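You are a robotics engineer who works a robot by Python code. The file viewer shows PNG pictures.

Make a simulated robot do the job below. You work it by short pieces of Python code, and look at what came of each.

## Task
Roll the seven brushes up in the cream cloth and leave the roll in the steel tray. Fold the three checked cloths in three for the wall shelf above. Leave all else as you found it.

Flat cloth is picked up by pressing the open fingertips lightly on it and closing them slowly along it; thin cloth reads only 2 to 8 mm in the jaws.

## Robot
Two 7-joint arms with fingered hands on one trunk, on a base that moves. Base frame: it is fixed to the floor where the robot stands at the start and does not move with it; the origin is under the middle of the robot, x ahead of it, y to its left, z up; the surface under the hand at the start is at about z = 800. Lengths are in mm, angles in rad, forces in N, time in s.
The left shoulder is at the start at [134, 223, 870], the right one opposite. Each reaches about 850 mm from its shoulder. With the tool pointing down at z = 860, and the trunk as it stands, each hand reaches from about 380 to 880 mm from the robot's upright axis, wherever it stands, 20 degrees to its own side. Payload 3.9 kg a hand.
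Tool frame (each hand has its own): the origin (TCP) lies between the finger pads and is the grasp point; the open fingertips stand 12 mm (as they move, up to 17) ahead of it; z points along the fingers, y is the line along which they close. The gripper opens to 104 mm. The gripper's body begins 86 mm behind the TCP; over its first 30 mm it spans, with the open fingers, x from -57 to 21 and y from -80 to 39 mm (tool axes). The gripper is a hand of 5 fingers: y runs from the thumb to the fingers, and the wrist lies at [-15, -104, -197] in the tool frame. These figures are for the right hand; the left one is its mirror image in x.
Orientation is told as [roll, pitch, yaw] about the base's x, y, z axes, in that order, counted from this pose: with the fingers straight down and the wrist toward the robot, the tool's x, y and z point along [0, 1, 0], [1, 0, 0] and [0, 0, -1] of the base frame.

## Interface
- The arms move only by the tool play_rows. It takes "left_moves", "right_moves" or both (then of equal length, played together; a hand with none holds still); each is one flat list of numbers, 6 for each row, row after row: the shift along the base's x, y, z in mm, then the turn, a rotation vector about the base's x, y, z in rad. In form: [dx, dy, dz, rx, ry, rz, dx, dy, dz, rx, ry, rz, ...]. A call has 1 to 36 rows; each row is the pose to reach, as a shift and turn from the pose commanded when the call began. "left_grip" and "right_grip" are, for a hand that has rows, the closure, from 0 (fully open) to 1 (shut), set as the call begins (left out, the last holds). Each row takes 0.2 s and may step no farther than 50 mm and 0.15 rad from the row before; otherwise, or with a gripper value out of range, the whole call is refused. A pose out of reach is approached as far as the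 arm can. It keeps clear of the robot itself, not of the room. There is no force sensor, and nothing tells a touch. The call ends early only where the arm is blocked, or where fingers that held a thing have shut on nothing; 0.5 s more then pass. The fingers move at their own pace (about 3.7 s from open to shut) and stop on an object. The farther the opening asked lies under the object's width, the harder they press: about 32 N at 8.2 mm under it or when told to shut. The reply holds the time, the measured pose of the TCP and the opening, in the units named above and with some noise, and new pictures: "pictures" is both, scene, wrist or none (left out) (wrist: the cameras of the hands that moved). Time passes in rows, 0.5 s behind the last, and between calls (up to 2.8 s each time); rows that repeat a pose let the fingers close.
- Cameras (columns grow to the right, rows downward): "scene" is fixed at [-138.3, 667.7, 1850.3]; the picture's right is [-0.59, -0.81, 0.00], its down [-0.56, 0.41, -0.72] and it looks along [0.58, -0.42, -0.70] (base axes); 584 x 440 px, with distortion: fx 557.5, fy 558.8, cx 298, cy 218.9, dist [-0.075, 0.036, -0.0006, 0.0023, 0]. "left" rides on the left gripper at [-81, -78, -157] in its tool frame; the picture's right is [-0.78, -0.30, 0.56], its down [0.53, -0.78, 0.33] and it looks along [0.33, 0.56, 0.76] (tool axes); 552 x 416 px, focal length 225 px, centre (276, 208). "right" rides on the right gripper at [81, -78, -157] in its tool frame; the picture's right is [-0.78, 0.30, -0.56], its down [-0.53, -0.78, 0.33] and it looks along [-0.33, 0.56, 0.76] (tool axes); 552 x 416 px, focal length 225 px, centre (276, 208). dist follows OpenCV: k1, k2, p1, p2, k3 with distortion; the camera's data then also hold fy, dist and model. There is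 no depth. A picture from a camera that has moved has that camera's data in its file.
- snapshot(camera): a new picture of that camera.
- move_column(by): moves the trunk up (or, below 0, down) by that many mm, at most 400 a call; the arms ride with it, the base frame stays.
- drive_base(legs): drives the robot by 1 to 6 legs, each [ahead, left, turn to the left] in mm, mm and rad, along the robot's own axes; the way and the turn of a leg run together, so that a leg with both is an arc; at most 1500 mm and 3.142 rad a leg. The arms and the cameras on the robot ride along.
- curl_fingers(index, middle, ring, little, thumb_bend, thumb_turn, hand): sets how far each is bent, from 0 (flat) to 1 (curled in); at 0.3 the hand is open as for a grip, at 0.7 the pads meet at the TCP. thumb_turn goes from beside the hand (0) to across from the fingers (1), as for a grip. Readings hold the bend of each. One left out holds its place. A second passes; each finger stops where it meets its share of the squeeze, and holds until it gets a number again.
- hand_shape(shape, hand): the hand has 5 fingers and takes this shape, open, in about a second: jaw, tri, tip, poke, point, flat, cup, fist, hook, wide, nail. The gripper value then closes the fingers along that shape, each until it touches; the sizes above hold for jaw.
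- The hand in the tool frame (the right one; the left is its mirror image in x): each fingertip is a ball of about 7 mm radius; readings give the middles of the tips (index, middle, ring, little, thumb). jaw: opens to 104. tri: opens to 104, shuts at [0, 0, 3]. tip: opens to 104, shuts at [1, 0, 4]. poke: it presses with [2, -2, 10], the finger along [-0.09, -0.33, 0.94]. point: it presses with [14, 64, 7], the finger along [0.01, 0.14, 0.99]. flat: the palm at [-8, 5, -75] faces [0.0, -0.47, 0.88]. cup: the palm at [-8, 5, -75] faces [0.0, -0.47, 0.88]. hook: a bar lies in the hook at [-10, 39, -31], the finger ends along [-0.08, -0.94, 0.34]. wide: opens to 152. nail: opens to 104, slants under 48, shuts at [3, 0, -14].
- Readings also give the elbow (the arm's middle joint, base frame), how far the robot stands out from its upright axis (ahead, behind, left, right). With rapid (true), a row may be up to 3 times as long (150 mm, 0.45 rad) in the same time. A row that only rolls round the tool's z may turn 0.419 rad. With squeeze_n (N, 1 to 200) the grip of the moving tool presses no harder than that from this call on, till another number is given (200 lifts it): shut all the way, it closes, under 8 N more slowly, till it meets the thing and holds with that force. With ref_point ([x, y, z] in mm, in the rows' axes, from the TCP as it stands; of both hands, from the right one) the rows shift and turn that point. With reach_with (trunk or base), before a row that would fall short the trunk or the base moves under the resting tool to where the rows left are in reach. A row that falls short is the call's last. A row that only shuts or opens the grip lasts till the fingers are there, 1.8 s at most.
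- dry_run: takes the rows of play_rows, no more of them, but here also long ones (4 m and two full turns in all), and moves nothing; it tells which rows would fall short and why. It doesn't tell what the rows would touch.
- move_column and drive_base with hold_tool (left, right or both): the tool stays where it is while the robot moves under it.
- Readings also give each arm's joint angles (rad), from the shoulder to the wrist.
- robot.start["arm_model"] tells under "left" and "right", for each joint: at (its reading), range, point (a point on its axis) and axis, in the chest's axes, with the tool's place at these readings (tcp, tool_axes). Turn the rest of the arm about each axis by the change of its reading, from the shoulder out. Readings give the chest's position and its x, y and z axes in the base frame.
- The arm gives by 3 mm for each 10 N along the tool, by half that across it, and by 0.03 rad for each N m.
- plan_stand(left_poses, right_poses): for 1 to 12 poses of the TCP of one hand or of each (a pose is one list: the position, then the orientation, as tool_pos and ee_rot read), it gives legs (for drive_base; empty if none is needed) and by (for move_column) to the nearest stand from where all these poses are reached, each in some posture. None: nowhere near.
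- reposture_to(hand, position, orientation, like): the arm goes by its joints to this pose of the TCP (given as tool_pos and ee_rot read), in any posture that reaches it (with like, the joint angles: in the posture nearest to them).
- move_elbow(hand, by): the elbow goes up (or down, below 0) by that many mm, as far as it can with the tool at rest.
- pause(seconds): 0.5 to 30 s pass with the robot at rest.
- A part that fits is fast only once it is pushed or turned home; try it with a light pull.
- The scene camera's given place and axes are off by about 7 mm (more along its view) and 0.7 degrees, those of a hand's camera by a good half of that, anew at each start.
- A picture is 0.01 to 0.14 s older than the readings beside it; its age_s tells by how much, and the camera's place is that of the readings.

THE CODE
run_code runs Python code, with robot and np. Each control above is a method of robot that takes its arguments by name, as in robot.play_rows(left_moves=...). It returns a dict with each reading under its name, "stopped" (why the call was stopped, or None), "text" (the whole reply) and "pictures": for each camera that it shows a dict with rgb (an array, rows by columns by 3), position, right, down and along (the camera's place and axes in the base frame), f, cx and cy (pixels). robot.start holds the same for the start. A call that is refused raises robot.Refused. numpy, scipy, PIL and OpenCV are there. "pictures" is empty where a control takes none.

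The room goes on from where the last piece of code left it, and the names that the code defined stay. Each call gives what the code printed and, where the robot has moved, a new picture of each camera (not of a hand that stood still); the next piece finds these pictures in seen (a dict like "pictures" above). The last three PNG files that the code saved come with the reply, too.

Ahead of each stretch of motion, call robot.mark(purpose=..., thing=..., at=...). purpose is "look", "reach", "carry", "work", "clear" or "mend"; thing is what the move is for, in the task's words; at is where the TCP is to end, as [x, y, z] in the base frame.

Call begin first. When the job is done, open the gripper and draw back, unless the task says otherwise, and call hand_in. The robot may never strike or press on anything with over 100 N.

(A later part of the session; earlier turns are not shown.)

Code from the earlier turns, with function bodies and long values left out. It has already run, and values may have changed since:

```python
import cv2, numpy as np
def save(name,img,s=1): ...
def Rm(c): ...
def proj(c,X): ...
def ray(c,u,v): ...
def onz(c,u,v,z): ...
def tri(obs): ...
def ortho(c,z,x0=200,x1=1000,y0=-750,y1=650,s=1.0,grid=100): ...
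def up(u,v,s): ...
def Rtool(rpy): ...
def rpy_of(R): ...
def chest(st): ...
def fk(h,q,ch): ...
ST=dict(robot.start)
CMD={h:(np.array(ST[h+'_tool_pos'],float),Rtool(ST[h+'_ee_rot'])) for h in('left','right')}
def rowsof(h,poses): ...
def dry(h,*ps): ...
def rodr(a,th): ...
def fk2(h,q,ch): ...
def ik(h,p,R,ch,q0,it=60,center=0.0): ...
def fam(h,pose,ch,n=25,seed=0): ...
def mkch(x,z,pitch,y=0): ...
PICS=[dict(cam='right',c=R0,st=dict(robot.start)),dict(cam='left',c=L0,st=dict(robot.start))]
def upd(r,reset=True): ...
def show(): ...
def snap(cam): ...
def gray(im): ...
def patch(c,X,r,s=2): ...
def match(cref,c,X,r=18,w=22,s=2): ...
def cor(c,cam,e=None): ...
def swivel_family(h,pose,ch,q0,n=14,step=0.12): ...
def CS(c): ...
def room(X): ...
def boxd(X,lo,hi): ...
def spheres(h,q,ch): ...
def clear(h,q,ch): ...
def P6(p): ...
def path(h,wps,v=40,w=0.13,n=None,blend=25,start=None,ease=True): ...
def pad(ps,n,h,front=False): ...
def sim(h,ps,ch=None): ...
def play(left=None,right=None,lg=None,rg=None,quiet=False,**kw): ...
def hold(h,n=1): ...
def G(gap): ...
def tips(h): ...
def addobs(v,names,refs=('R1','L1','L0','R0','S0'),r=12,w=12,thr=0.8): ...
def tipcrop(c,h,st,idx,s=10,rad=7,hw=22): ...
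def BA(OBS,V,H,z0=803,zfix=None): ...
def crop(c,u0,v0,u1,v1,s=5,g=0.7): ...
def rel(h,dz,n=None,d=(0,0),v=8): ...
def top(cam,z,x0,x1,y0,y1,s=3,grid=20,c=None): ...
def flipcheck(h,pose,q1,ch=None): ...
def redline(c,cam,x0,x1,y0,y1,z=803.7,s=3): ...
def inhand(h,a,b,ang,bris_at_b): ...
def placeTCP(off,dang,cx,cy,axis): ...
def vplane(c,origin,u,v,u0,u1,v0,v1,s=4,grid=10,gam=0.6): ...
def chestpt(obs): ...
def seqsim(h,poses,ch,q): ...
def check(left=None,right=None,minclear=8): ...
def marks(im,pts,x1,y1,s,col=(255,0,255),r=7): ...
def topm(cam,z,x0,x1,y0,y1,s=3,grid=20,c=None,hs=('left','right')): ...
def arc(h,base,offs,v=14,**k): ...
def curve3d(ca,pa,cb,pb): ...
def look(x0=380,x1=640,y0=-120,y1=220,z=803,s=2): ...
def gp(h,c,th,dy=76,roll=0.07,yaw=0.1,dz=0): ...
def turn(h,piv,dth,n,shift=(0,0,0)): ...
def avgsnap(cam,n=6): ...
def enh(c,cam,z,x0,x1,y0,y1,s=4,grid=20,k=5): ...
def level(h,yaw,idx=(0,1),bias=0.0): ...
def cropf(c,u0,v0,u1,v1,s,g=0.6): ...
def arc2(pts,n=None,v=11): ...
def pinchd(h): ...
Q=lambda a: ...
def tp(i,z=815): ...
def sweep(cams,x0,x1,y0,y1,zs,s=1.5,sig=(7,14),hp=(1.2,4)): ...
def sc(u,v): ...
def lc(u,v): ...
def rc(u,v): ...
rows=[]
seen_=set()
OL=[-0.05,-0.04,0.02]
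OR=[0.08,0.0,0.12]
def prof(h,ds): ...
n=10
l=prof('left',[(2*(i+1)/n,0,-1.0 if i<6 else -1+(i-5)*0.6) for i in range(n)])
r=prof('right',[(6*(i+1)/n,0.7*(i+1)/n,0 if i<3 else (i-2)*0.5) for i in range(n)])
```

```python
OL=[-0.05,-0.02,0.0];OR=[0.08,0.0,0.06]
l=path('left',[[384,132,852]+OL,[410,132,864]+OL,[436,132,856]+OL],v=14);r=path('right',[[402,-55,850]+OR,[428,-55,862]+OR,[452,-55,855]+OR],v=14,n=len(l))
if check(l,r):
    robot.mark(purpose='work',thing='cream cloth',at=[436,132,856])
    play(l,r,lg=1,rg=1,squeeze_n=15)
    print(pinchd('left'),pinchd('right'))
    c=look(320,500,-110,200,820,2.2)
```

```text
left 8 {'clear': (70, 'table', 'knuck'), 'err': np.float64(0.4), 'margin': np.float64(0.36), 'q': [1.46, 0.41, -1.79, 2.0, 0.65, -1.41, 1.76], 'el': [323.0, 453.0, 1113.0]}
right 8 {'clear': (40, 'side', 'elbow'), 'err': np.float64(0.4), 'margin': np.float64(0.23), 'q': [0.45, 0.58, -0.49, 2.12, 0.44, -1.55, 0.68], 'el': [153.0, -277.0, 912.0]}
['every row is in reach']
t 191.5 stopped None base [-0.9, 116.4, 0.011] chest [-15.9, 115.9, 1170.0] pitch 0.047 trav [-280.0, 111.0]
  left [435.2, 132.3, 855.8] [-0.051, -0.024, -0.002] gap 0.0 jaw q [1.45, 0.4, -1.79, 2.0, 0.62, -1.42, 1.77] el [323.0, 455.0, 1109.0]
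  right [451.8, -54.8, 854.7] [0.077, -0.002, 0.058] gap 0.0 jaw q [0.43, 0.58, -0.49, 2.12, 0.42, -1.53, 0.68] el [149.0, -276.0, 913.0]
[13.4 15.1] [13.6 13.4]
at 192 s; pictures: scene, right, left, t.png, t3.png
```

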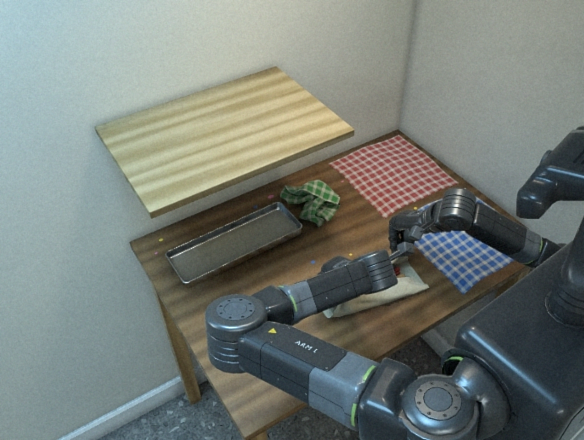

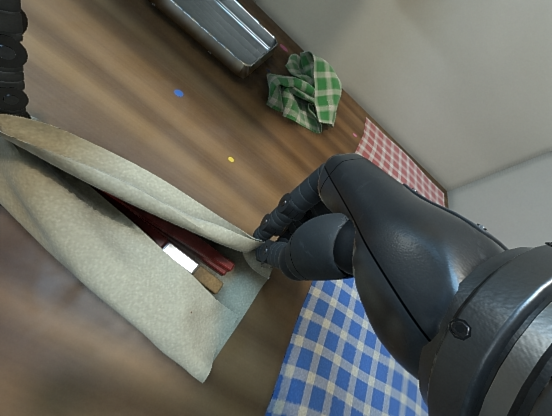

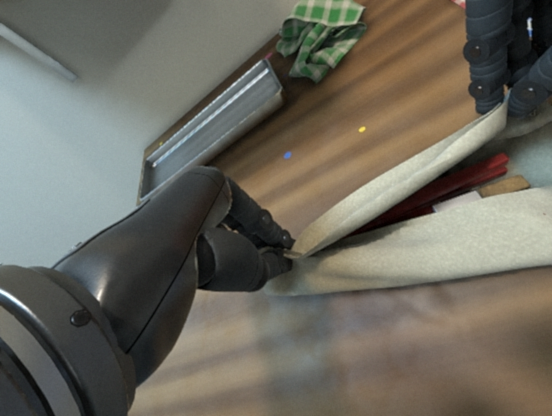

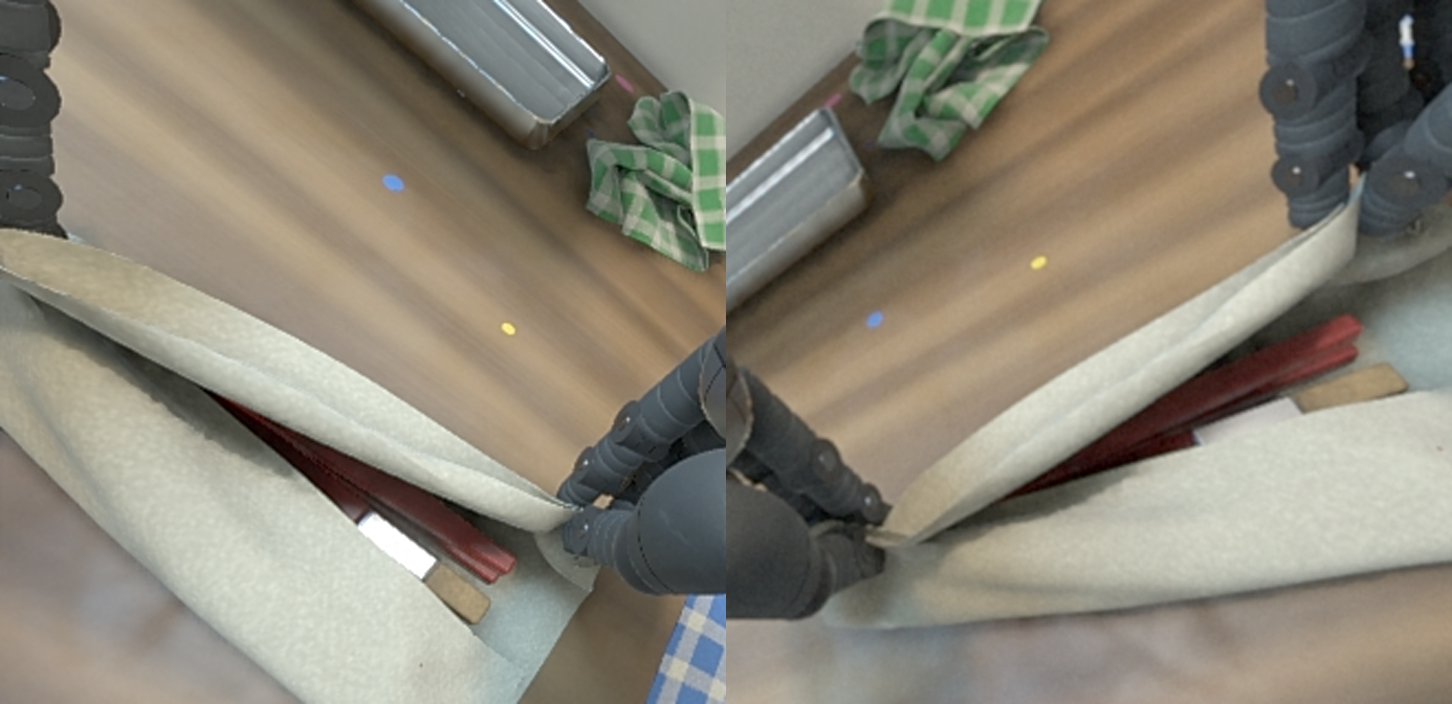

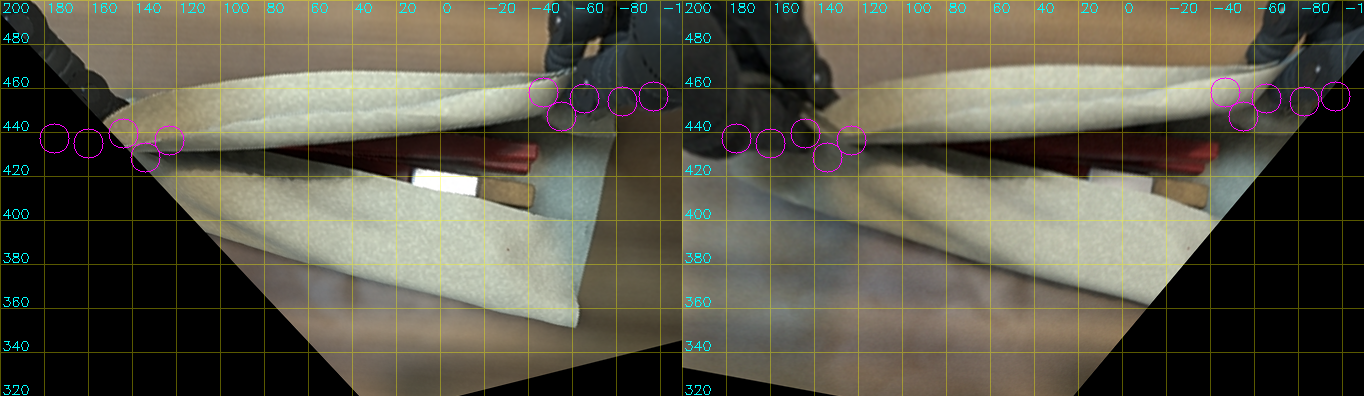

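```python
cr=avgsnap('right',8);cl=avgsnap('left',8);cs=avgsnap('scene',12)
save('t.png',cropf(cr,0,90,290,400,3.6,0.75))
save('t3.png',cropf(cl,240,70,552,320,4,0.75))
save('s.png',cropf(cs,300,220,450,340,8,0.9))
```

```text
at 192 s; pictures: t.png, t3.png, s.png
```

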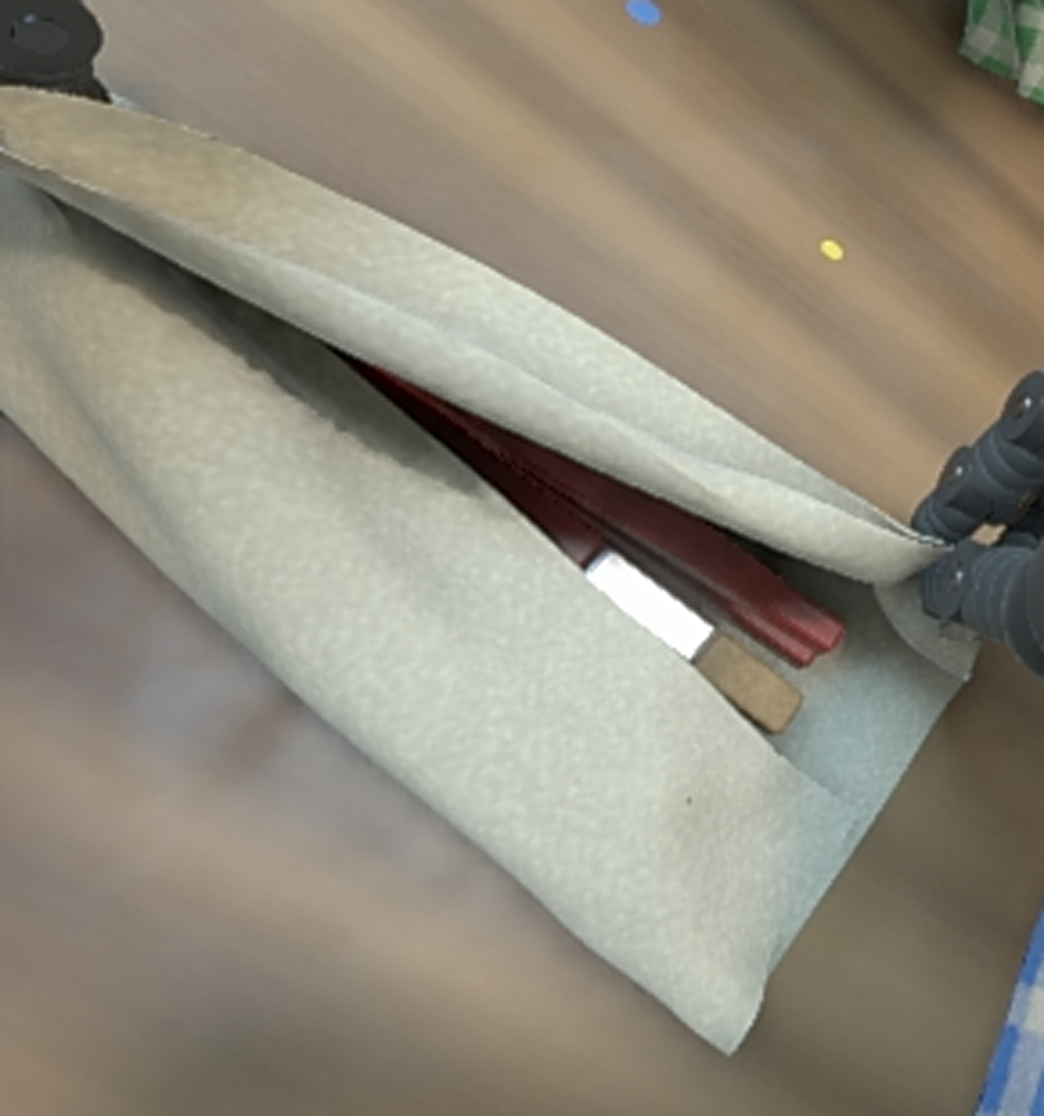

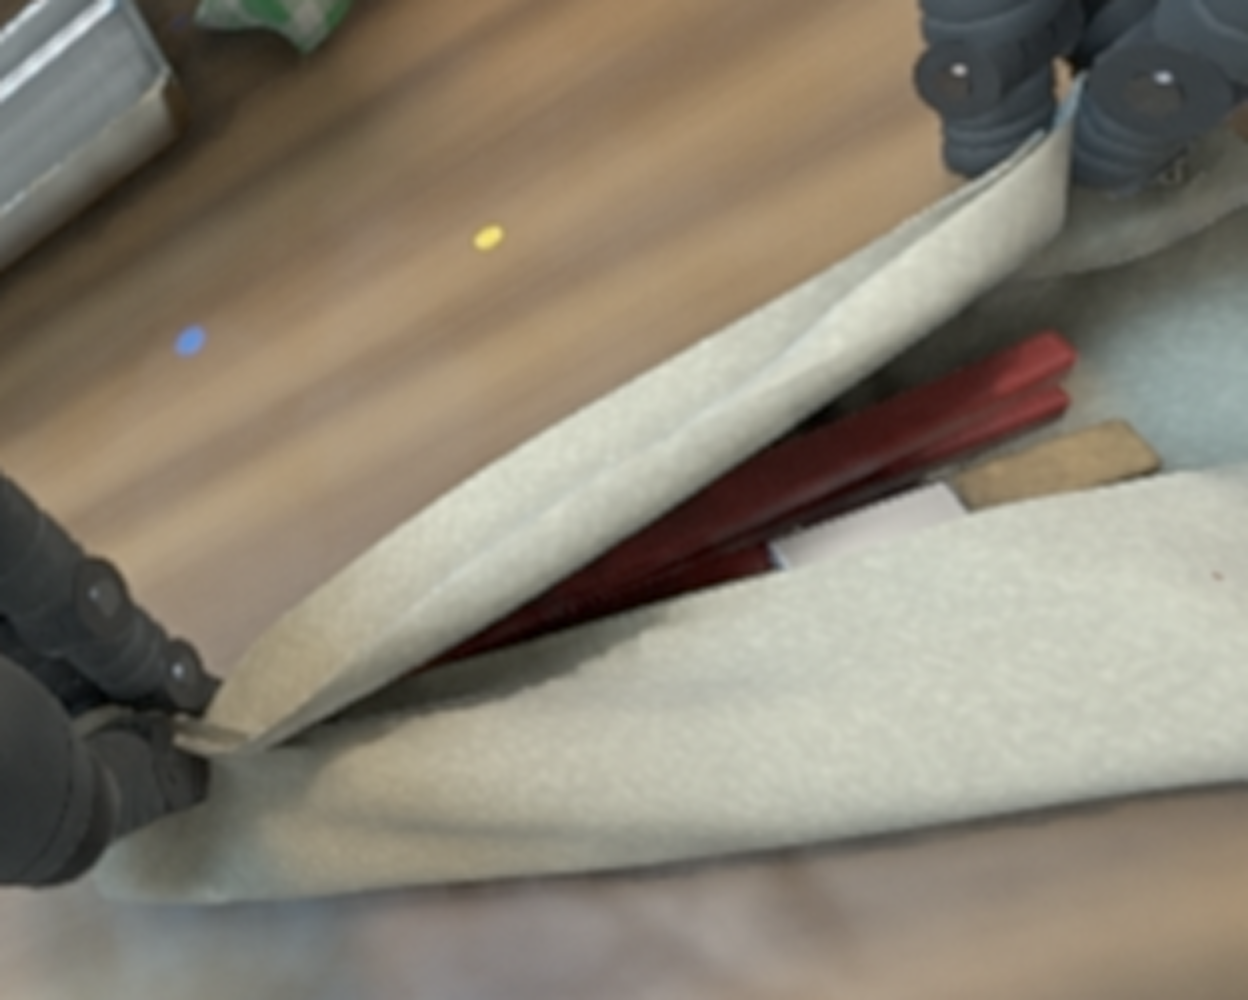

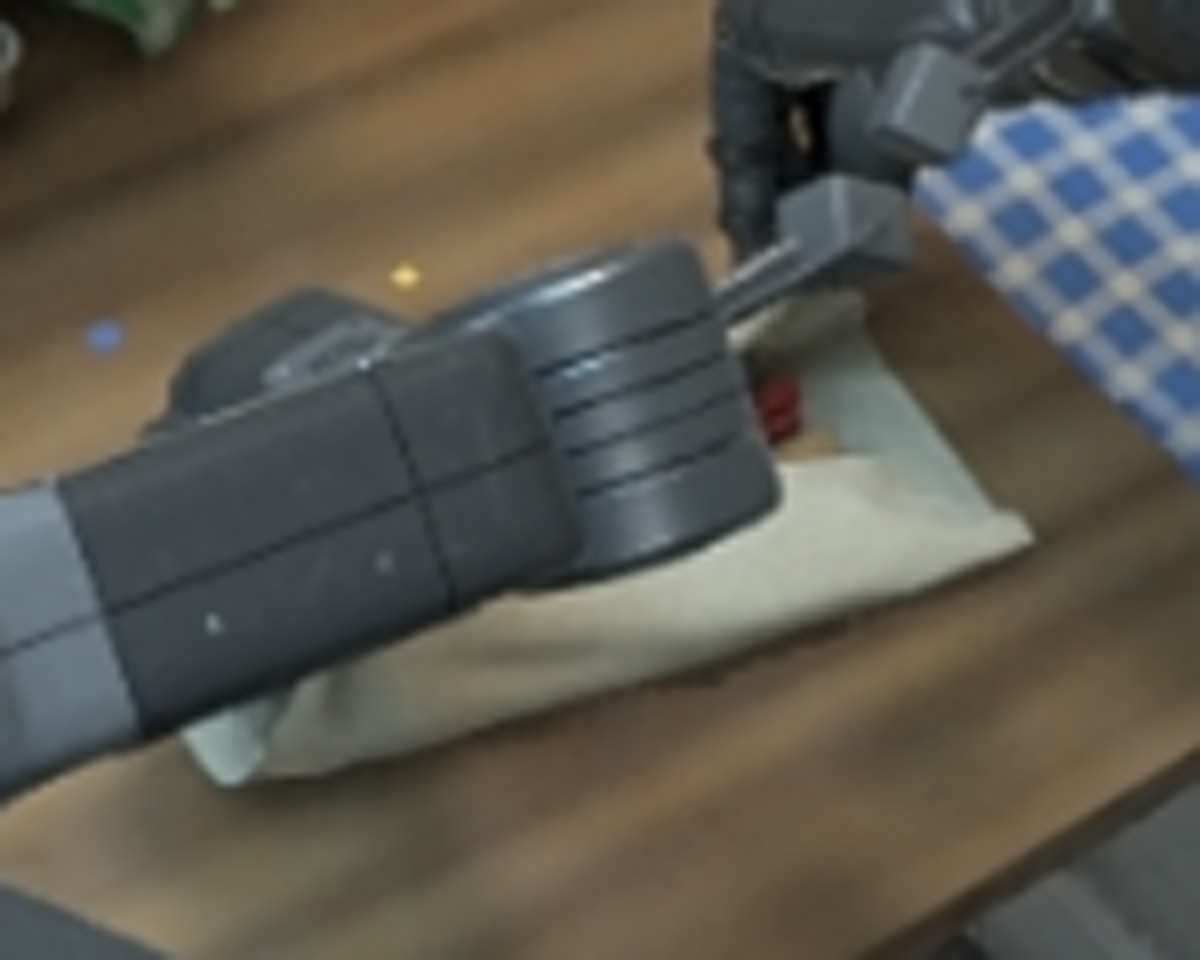

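```python
OL=[-0.05,0.0,0.0];OR=[0.08,0.0,0.04]
l=path('left',[[506,132,850]+OL],v=16);r=path('right',[[528,-55,848]+OR],v=16,n=len(l))
if check(l,r):
    robot.mark(purpose='mend',thing='cream cloth',at=[506,132,850])
    play(l,r,quiet=True)
    print(pinchd('left'),pinchd('right'))
    cA=[snap('right'),snap('left')]
    l=prof('left',[(-2,0,0),(-5,0,0),(-8,0,0),(-9,0,0)])
    play(l,None,lg=G(20))
    print(pinchd('left'),pinchd('right'))
    c=look(380,580,-110,200,820,2.2)
    save('s.png',np.hstack([crop(cA[0],0,60,330,380,2),crop(cA[1],220,60,550,380,2)]))
```

```text
left 6 {'clear': (84, 'table', 'knuck'), 'err': np.float64(0.1), 'margin': np.float64(0.54), 'q': [1.47, 0.37, -1.76, 1.73, 0.73, -1.24, 1.59], 'el': [327.0, 443.0, 1115.0]}
right 6 {'clear': (63, 'table', 'elbow'), 'err': np.float64(0.3), 'margin': np.float64(0.42), 'q': [0.6, 0.49, -0.52, 1.83, 0.44, -1.45, 0.59], 'el': [197.0, -250.0, 923.0]}
['every row is in reach']
[13.4 15.1] [13.6 13.8]
t 194.6 stopped None base [-0.9, 116.4, 0.011] chest [-15.0, 116.0, 1169.1] pitch 0.048 trav [-280.0, 111.0]
  left [496.6, 131.9, 850.1] [-0.051, -0.007, -0.002] gap 22.1 jaw q [1.47, 0.38, -1.77, 1.78, 0.7, -1.26, 1.62] el [327.0, 446.0, 1113.0]
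  right [527.9, -55.1, 847.5] [0.079, 0.005, 0.04] gap 0.0 jaw q [0.6, 0.49, -0.52, 1.83, 0.44, -1.45, 0.59] el [196.1, -249.0, 922.0]
[36.9 36.8] [13.6 13.8]
at 195 s; pictures: scene, right, left, t.png, t3.png, s.png
```

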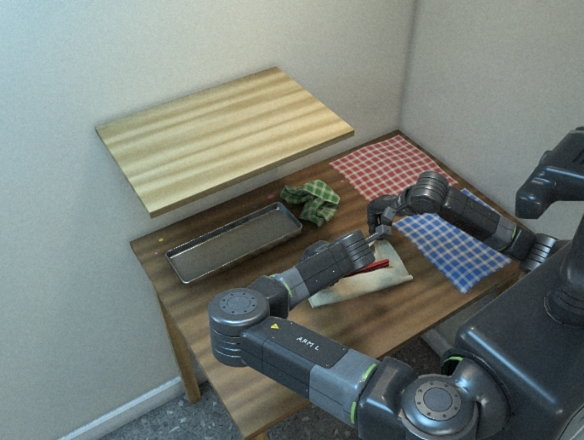

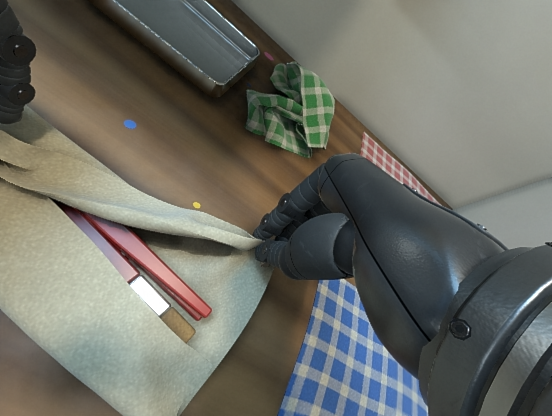

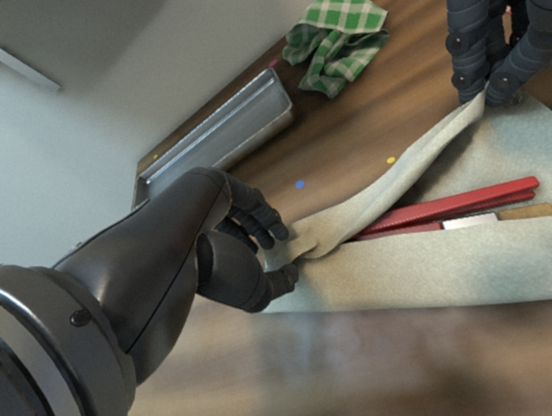

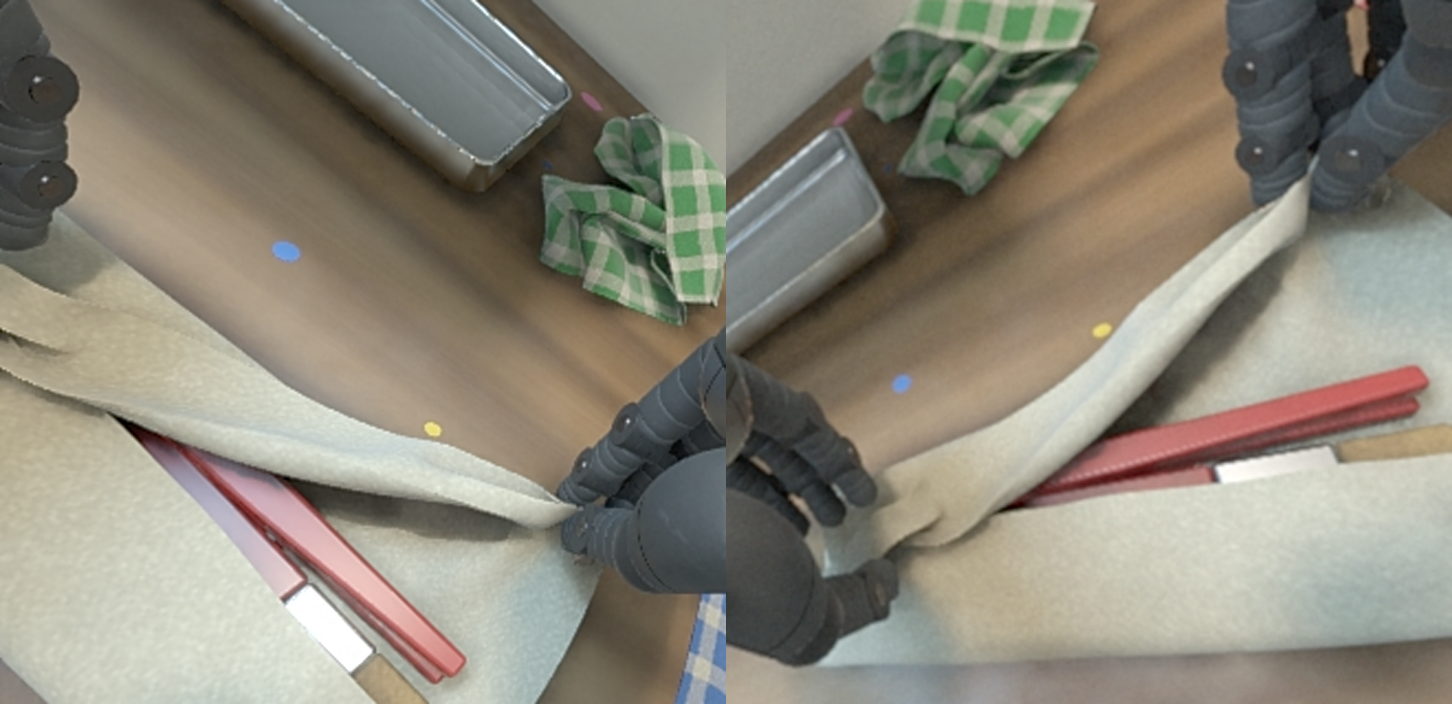

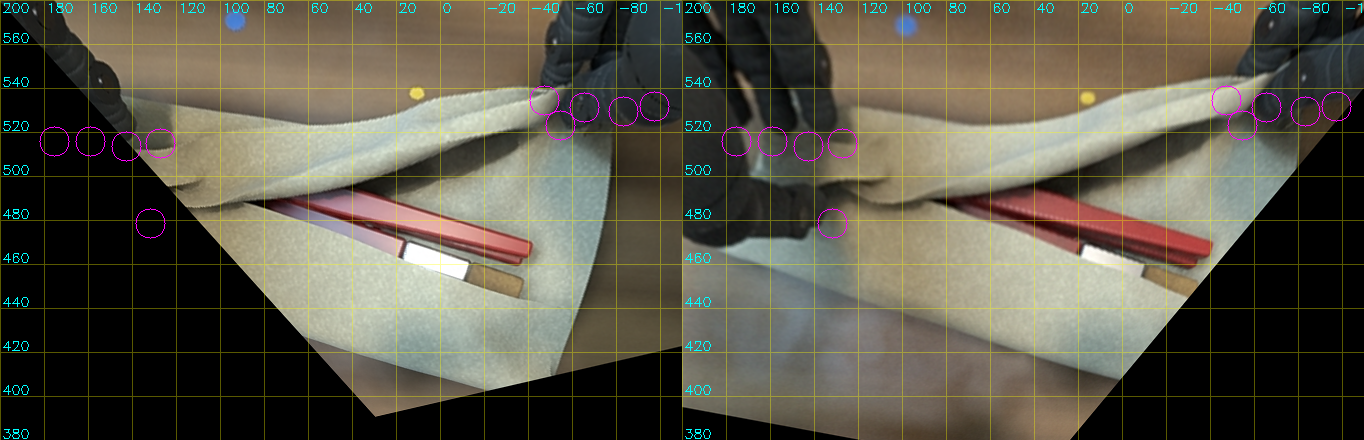

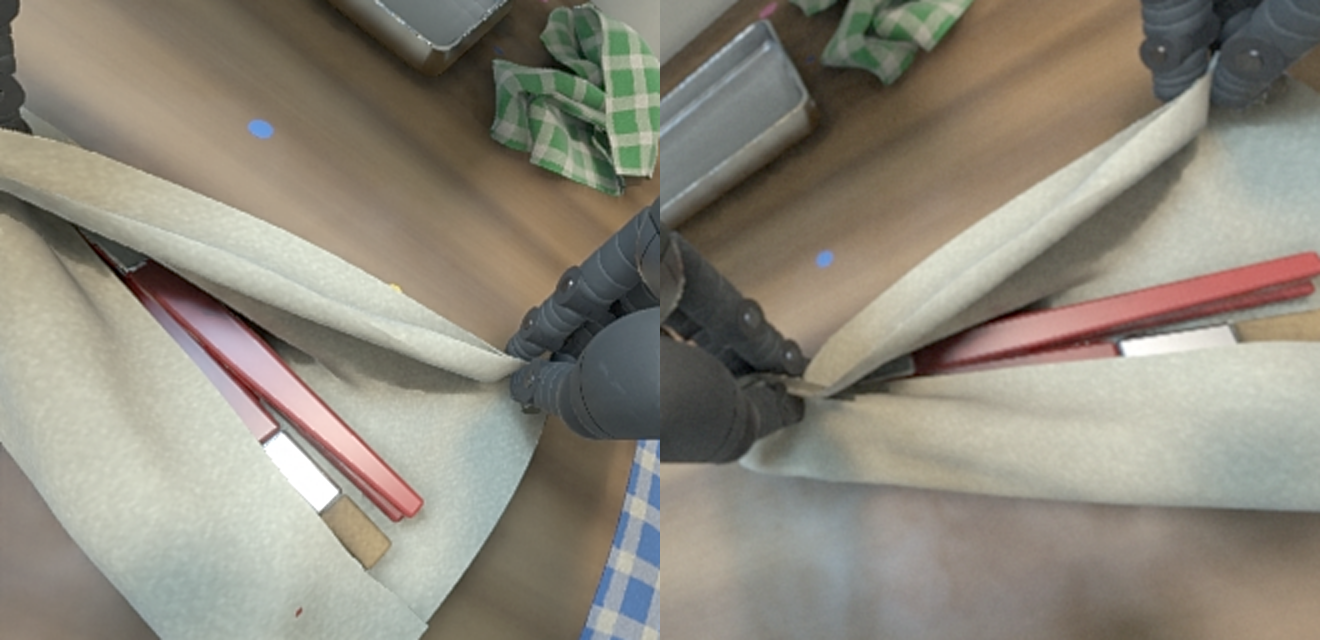

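```python
cr=avgsnap('right',16);cl=avgsnap('left',16);cs=avgsnap('scene',16)
R_=cor(cr,'right');L_=cor(cl,'left');S_=cor(cs,'scene')
zs=np.arange(796,865,1.0)
Z,Cn=sweep([R_,L_],400,560,-80,150,zs,s=2,sig=(5,12),hp=(0.8,2.5))
for y in (-30,-10,10,30,50,70,90,105,115):
    j=int((150-y)*2);print(y,[(x,int(Z[int((560-x)*2),j])) for x in range(415,545,6) if Cn[int((560-x)*2),j]>0.6])
save('t.png',np.hstack([cropf(cl,240,190,380,320,5,0.9),cropf(cr,0,95,110,225,5,0.9)]))
save('s.png',cropf(cs,290,220,430,330,8,0.9))
```

```text
-30 [(463, 808), (469, 816), (475, 816), (481, 814), (487, 810), (493, 814), (499, 818), (505, 817), (511, 853), (517, 847), (523, 833), (529, 847), (535, 844), (541, 853)]
-10 [(439, 821), (445, 822), (469, 851), (475, 815), (481, 853), (487, 848), (493, 807), (499, 851), (505, 853), (511, 851), (517, 834), (523, 815), (529, 842), (535, 835)]
10 [(415, 818), (421, 821), (427, 822), (433, 822), (439, 822), (445, 822), (451, 822), (457, 821), (463, 819), (469, 856), (475, 817), (481, 812), (487, 816), (493, 864), (499, 855), (505, 846), (511, 830), (517, 812), (523, 796), (529, 822), (535, 809), (541, 803)]
30 [(415, 814), (421, 816), (427, 820), (433, 821), (439, 823), (445, 823), (451, 821), (457, 820), (463, 820), (469, 822), (475, 816), (481, 817), (487, 823), (493, 856), (499, 839), (505, 824), (511, 808), (517, 828), (523, 824), (529, 821), (535, 812)]
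50 [(415, 814), (427, 818), (433, 821), (439, 821), (445, 822), (451, 822), (457, 821), (463, 821), (469, 821), (475, 820), (481, 815), (487, 817), (493, 829), (499, 826), (505, 810), (511, 796), (517, 821), (523, 821), (529, 818), (535, 816), (541, 808)]
70 [(433, 808), (439, 811), (451, 822), (457, 822), (463, 822), (469, 821), (475, 820), (481, 820), (487, 847), (493, 826), (499, 811), (505, 823), (511, 821), (517, 820), (523, 814), (529, 812), (535, 811), (541, 814)]
90 [(475, 836), (481, 822), (487, 831), (493, 825), (499, 823), (505, 823), (511, 823), (529, 814), (535, 814), (541, 817)]
105 [(481, 815), (487, 830), (493, 827), (499, 825), (505, 825), (511, 826), (523, 823), (529, 816), (535, 816), (541, 816)]
115 [(481, 805), (499, 828), (523, 821), (529, 816), (535, 816), (541, 817)]
at 195 s; pictures: t.png, s.png
```

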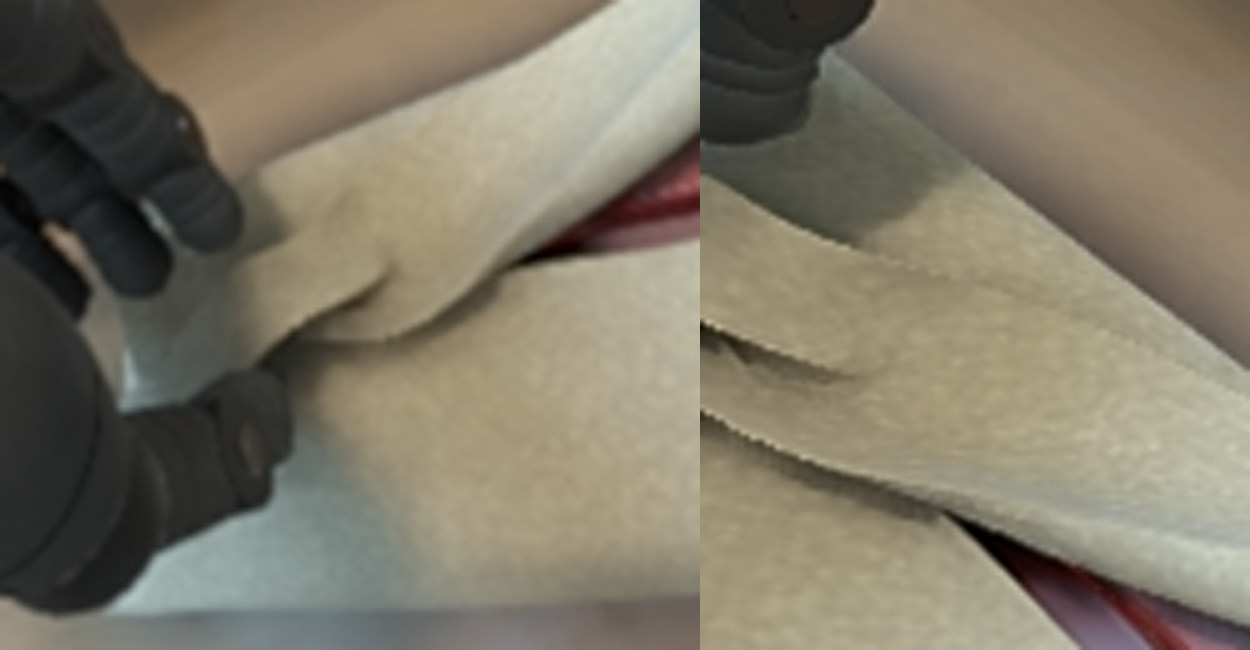

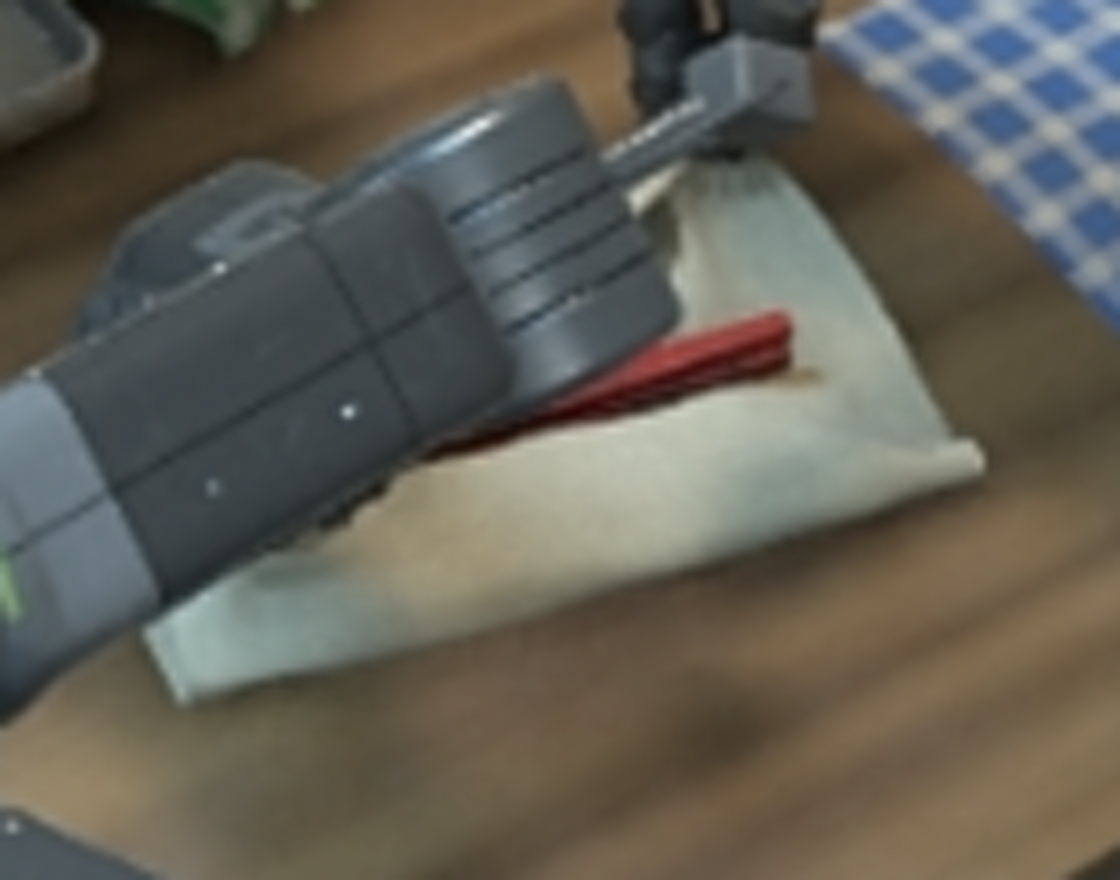

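```python
u8=lambda c:dict(c,rgb=np.clip(c['rgb'],0,255).astype(np.uint8))
gm=lambda im,g=0.7:(255*(im/255.)**g).astype(np.uint8)
save('t.png',np.hstack([gm(top('left',824,440,560,70,210,5,10,c=u8(cl))),gm(top('scene',812,440,560,70,210,5,10,c=u8(cs)))]))
```

```text
at 195 s; pictures: t.png
```

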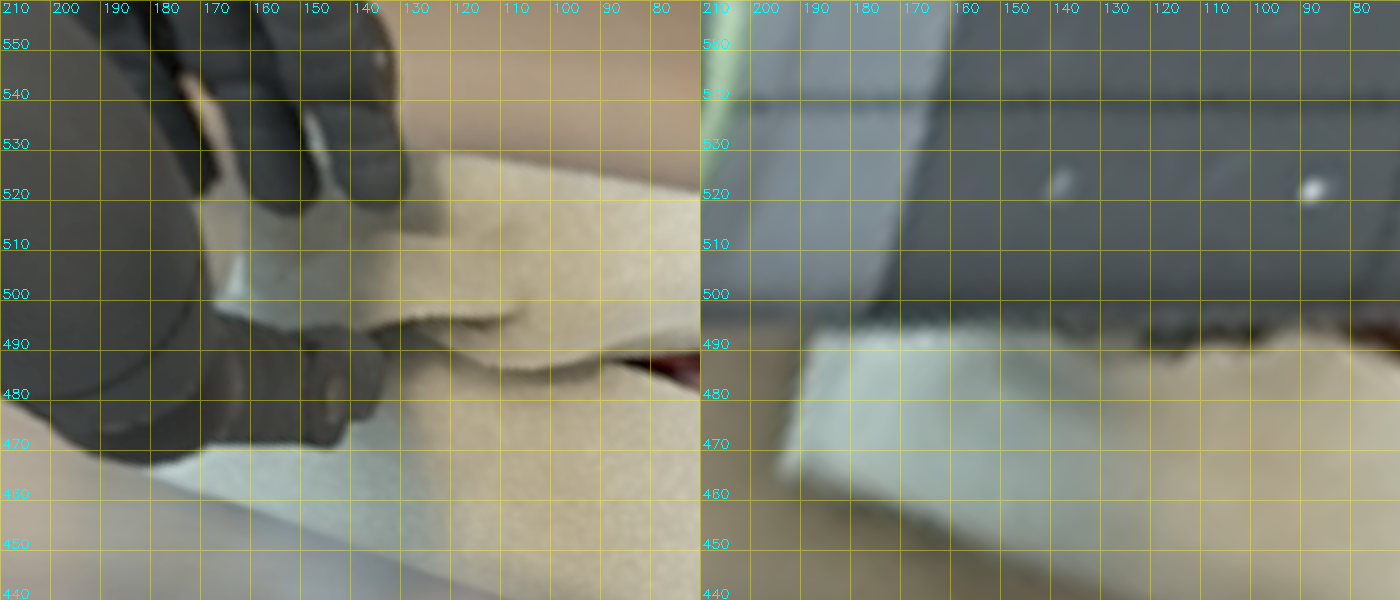

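```python
OL=[-0.04,0.15,-0.08];OR=[0.08,0.0,0.04]
l1=path('left',[[466,127,846]+OL,[463,125,832]+OL],v=[16,9])
l2=path('left',[[492,125,832]+OL,[517,125,828]+OL,[536,125,820]+OL,[550,125,818.5]+OL,[612,125,818.5]+OL],v=15,start=l1[-1])
r1=hold('right',len(l1));r2=path('right',[[560,-55,842]+OR,[588,-55,822]+OR],n=len(l2))
if check(l1+l2,r1+r2):
    robot.mark(purpose='mend',thing='cream cloth',at=[612,125,818])
    play(l1+l2,r1+r2,lg=G(13))
    print(pinchd('left'),pinchd('right'))
    c=look(430,670,-110,200,808,2.2)
```

```text
left 17 {'clear': (50, 'table', 'knuck'), 'err': np.float64(0.2), 'margin': np.float64(0.55), 'q': [1.43, 0.15, -1.71, 1.04, 1.1, -0.99, 1.0], 'el': [342.0, 371.0, 1101.0]}
right 17 {'clear': (55, 'table', 'knuck'), 'err': np.float64(0.1), 'margin': np.float64(0.55), 'q': [0.7, 0.41, -0.55, 1.54, 0.43, -1.3, 0.5], 'el': [227.0, -225.0, 932.0]}
['every row is in reach']
t 198.4 stopped None base [-0.9, 116.4, 0.011] chest [-15.7, 115.9, 1168.8] pitch 0.047 trav [-280.0, 111.0]
  left [611.4, 124.5, 823.0] [-0.044, 0.145, -0.084] gap 12.2 jaw q [1.43, 0.15, -1.7, 1.05, 1.08, -1.0, 1.0] el [341.0, 374.0, 1099.0]
  right [587.2, -54.6, 822.0] [0.079, 0.003, 0.04] gap 0.0 jaw q [0.7, 0.4, -0.55, 1.53, 0.43, -1.3, 0.5] el [226.0, -223.0, 930.9]
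[30.7 31.2] [13.6 13.8]
at 198 s; pictures: scene, right, left, t.png, t3.png
```

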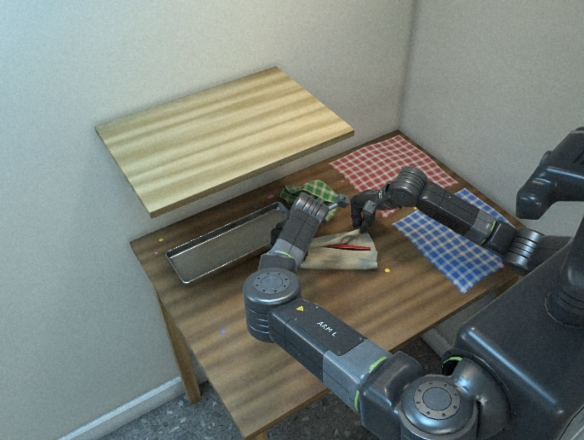

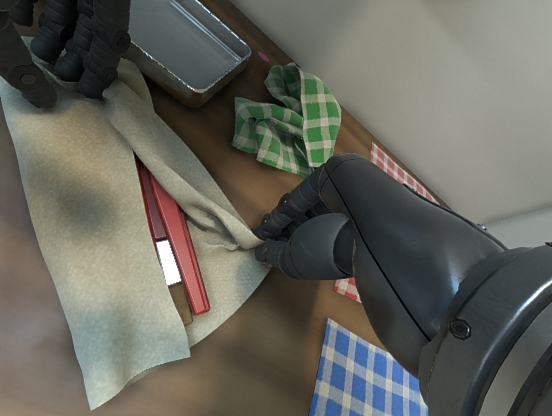

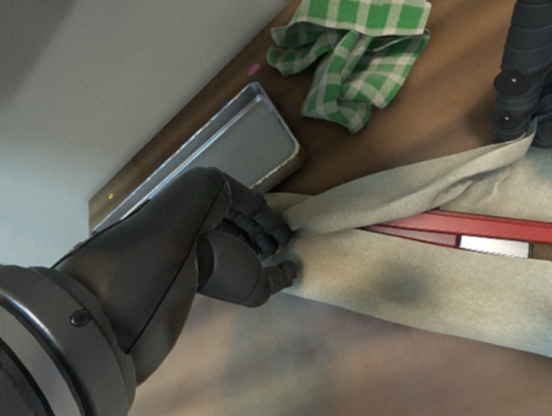

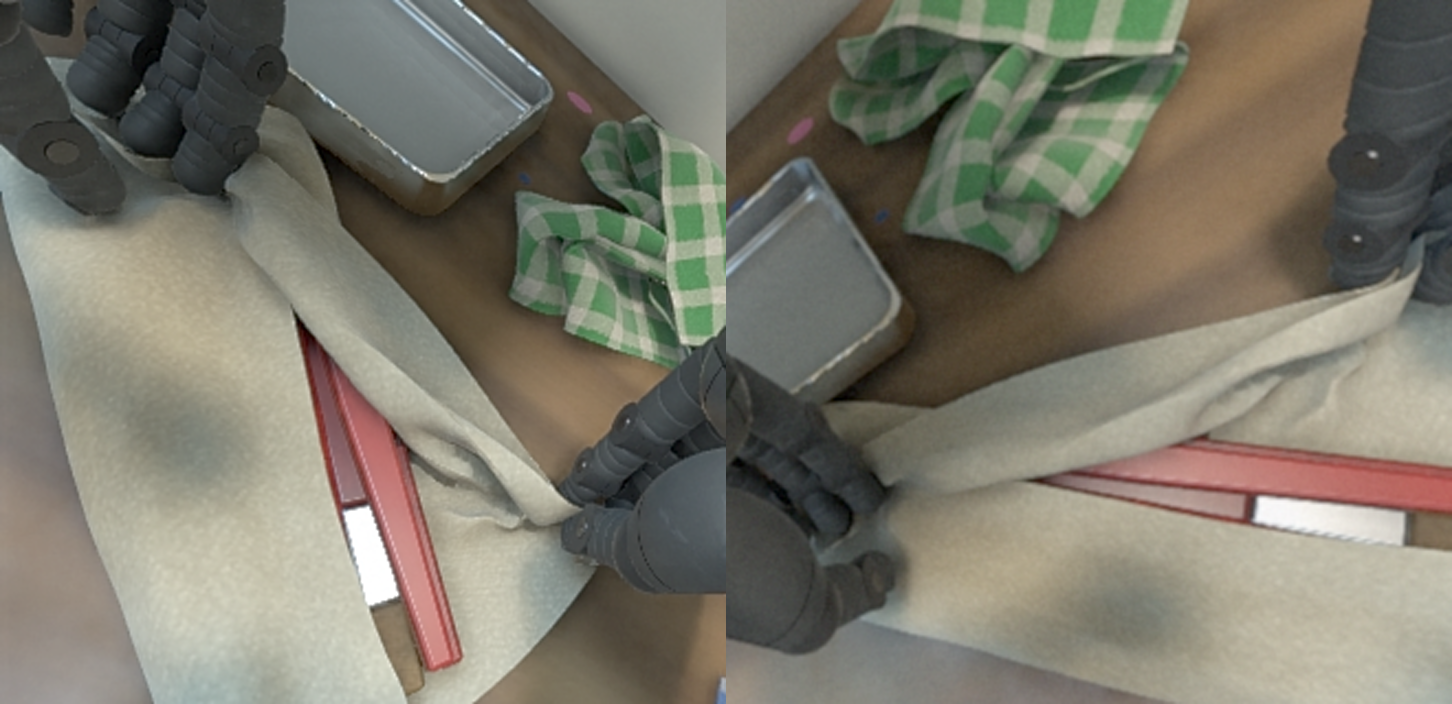

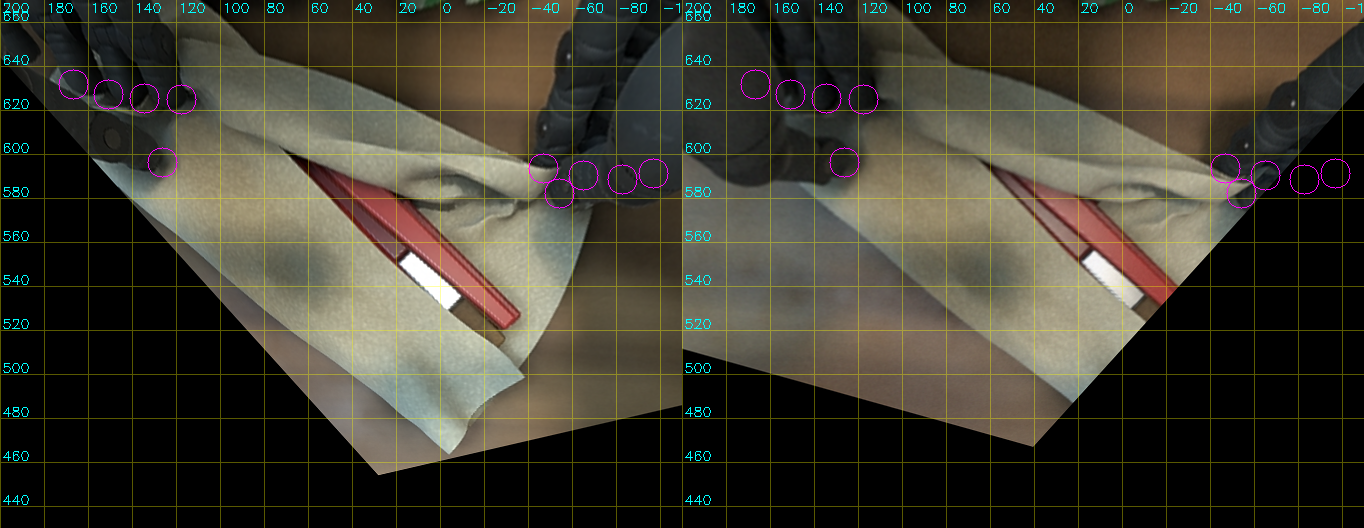

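```python
print(tips('left').round(1).tolist())
cs=avgsnap('scene',6)
save('s.png',np.hstack([top('scene',824,640,840,30,430,1.8,20,c=u8(cs)),top('scene',824,640,840,30,430,1.8,20,c=robot.start['pictures']['scene'])]))
def span(pt,pf,roll=0.0):
    """TCP pose that puts the thumb tip centre at pt and the index/middle mid point at pf"""
    pt=np.array(pt,float);pf=np.array(pf,float);d=pf-pt;L=np.hypot(d[0],d[1])
    yaw=np.arctan2(d[1],d[0]);pitch=np.arctan2(-(d[2]+1.3),L)
    R=Rtool([roll,pitch,yaw]);return ((pt+pf)/2-R@np.array([0,0,3.2]),R),np.linalg.norm(d)-14
T=tips('left');pf0=np.array([625.5,122.5,821]);pt0=np.array([T[4][0],T[4][1],819.5])
P_,g=span(pt0,pf0,-0.04);print(P_[0],rpy_of(P_[1]),g)
l=path('left',[P_],n=3,ease=False)
if check(l):
    robot.mark(purpose='mend',thing='cream cloth',at=list(map(float,P_[0].round())))
    play(l);print(tips('left').round(1).tolist())
    c=[snap('right'),snap('left')];save('t.png',np.hstack([crop(c[0],0,0,200,200,3.5),crop(c[1],200,150,400,350,3.5)]))
```

```text
[[624.9, 117.3, 816.2], [625.4, 134.3, 815.6], [627.2, 150.8, 820.2], [631.7, 166.4, 830.7], [596.0, 126.0, 821.8]]
[610.48730374 124.43502302 823.4332984 ] [-0.04       -0.09408674 -0.11973168] 15.709797449828798
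left 3 {'clear': (54, 'table', 'knuck'), 'err': np.float64(0.0), 'margin': np.float64(0.59), 'q': [1.42, 0.25, -1.77, 1.3, 0.72, -0.91, 1.31], 'el': [335.0, 406.0, 1097.0]}
['every row is in reach']
t 199.5 stopped None base [-0.9, 116.4, 0.011] chest [-14.8, 116.1, 1170.1] pitch 0.047 trav [-280.0, 111.0]
  left [610.1, 124.9, 823.7] [-0.04, -0.096, -0.12] gap 14.1 jaw q [1.42, 0.26, -1.78, 1.3, 0.7, -0.91, 1.32] el [334.0, 408.0, 1097.0]
  right [587.4, -54.7, 821.7] [0.079, 0.005, 0.04] gap 0.0 jaw q [0.69, 0.4, -0.55, 1.53, 0.43, -1.3, 0.5] el [225.0, -223.0, 932.0]
[[625.7, 116.5, 822.3], [625.2, 134.1, 820.3], [627.1, 150.5, 824.3], [629.6, 166.3, 835.3], [595.5, 126.9, 818.9]]
at 200 s; pictures: scene, left, s.png, t.png
```

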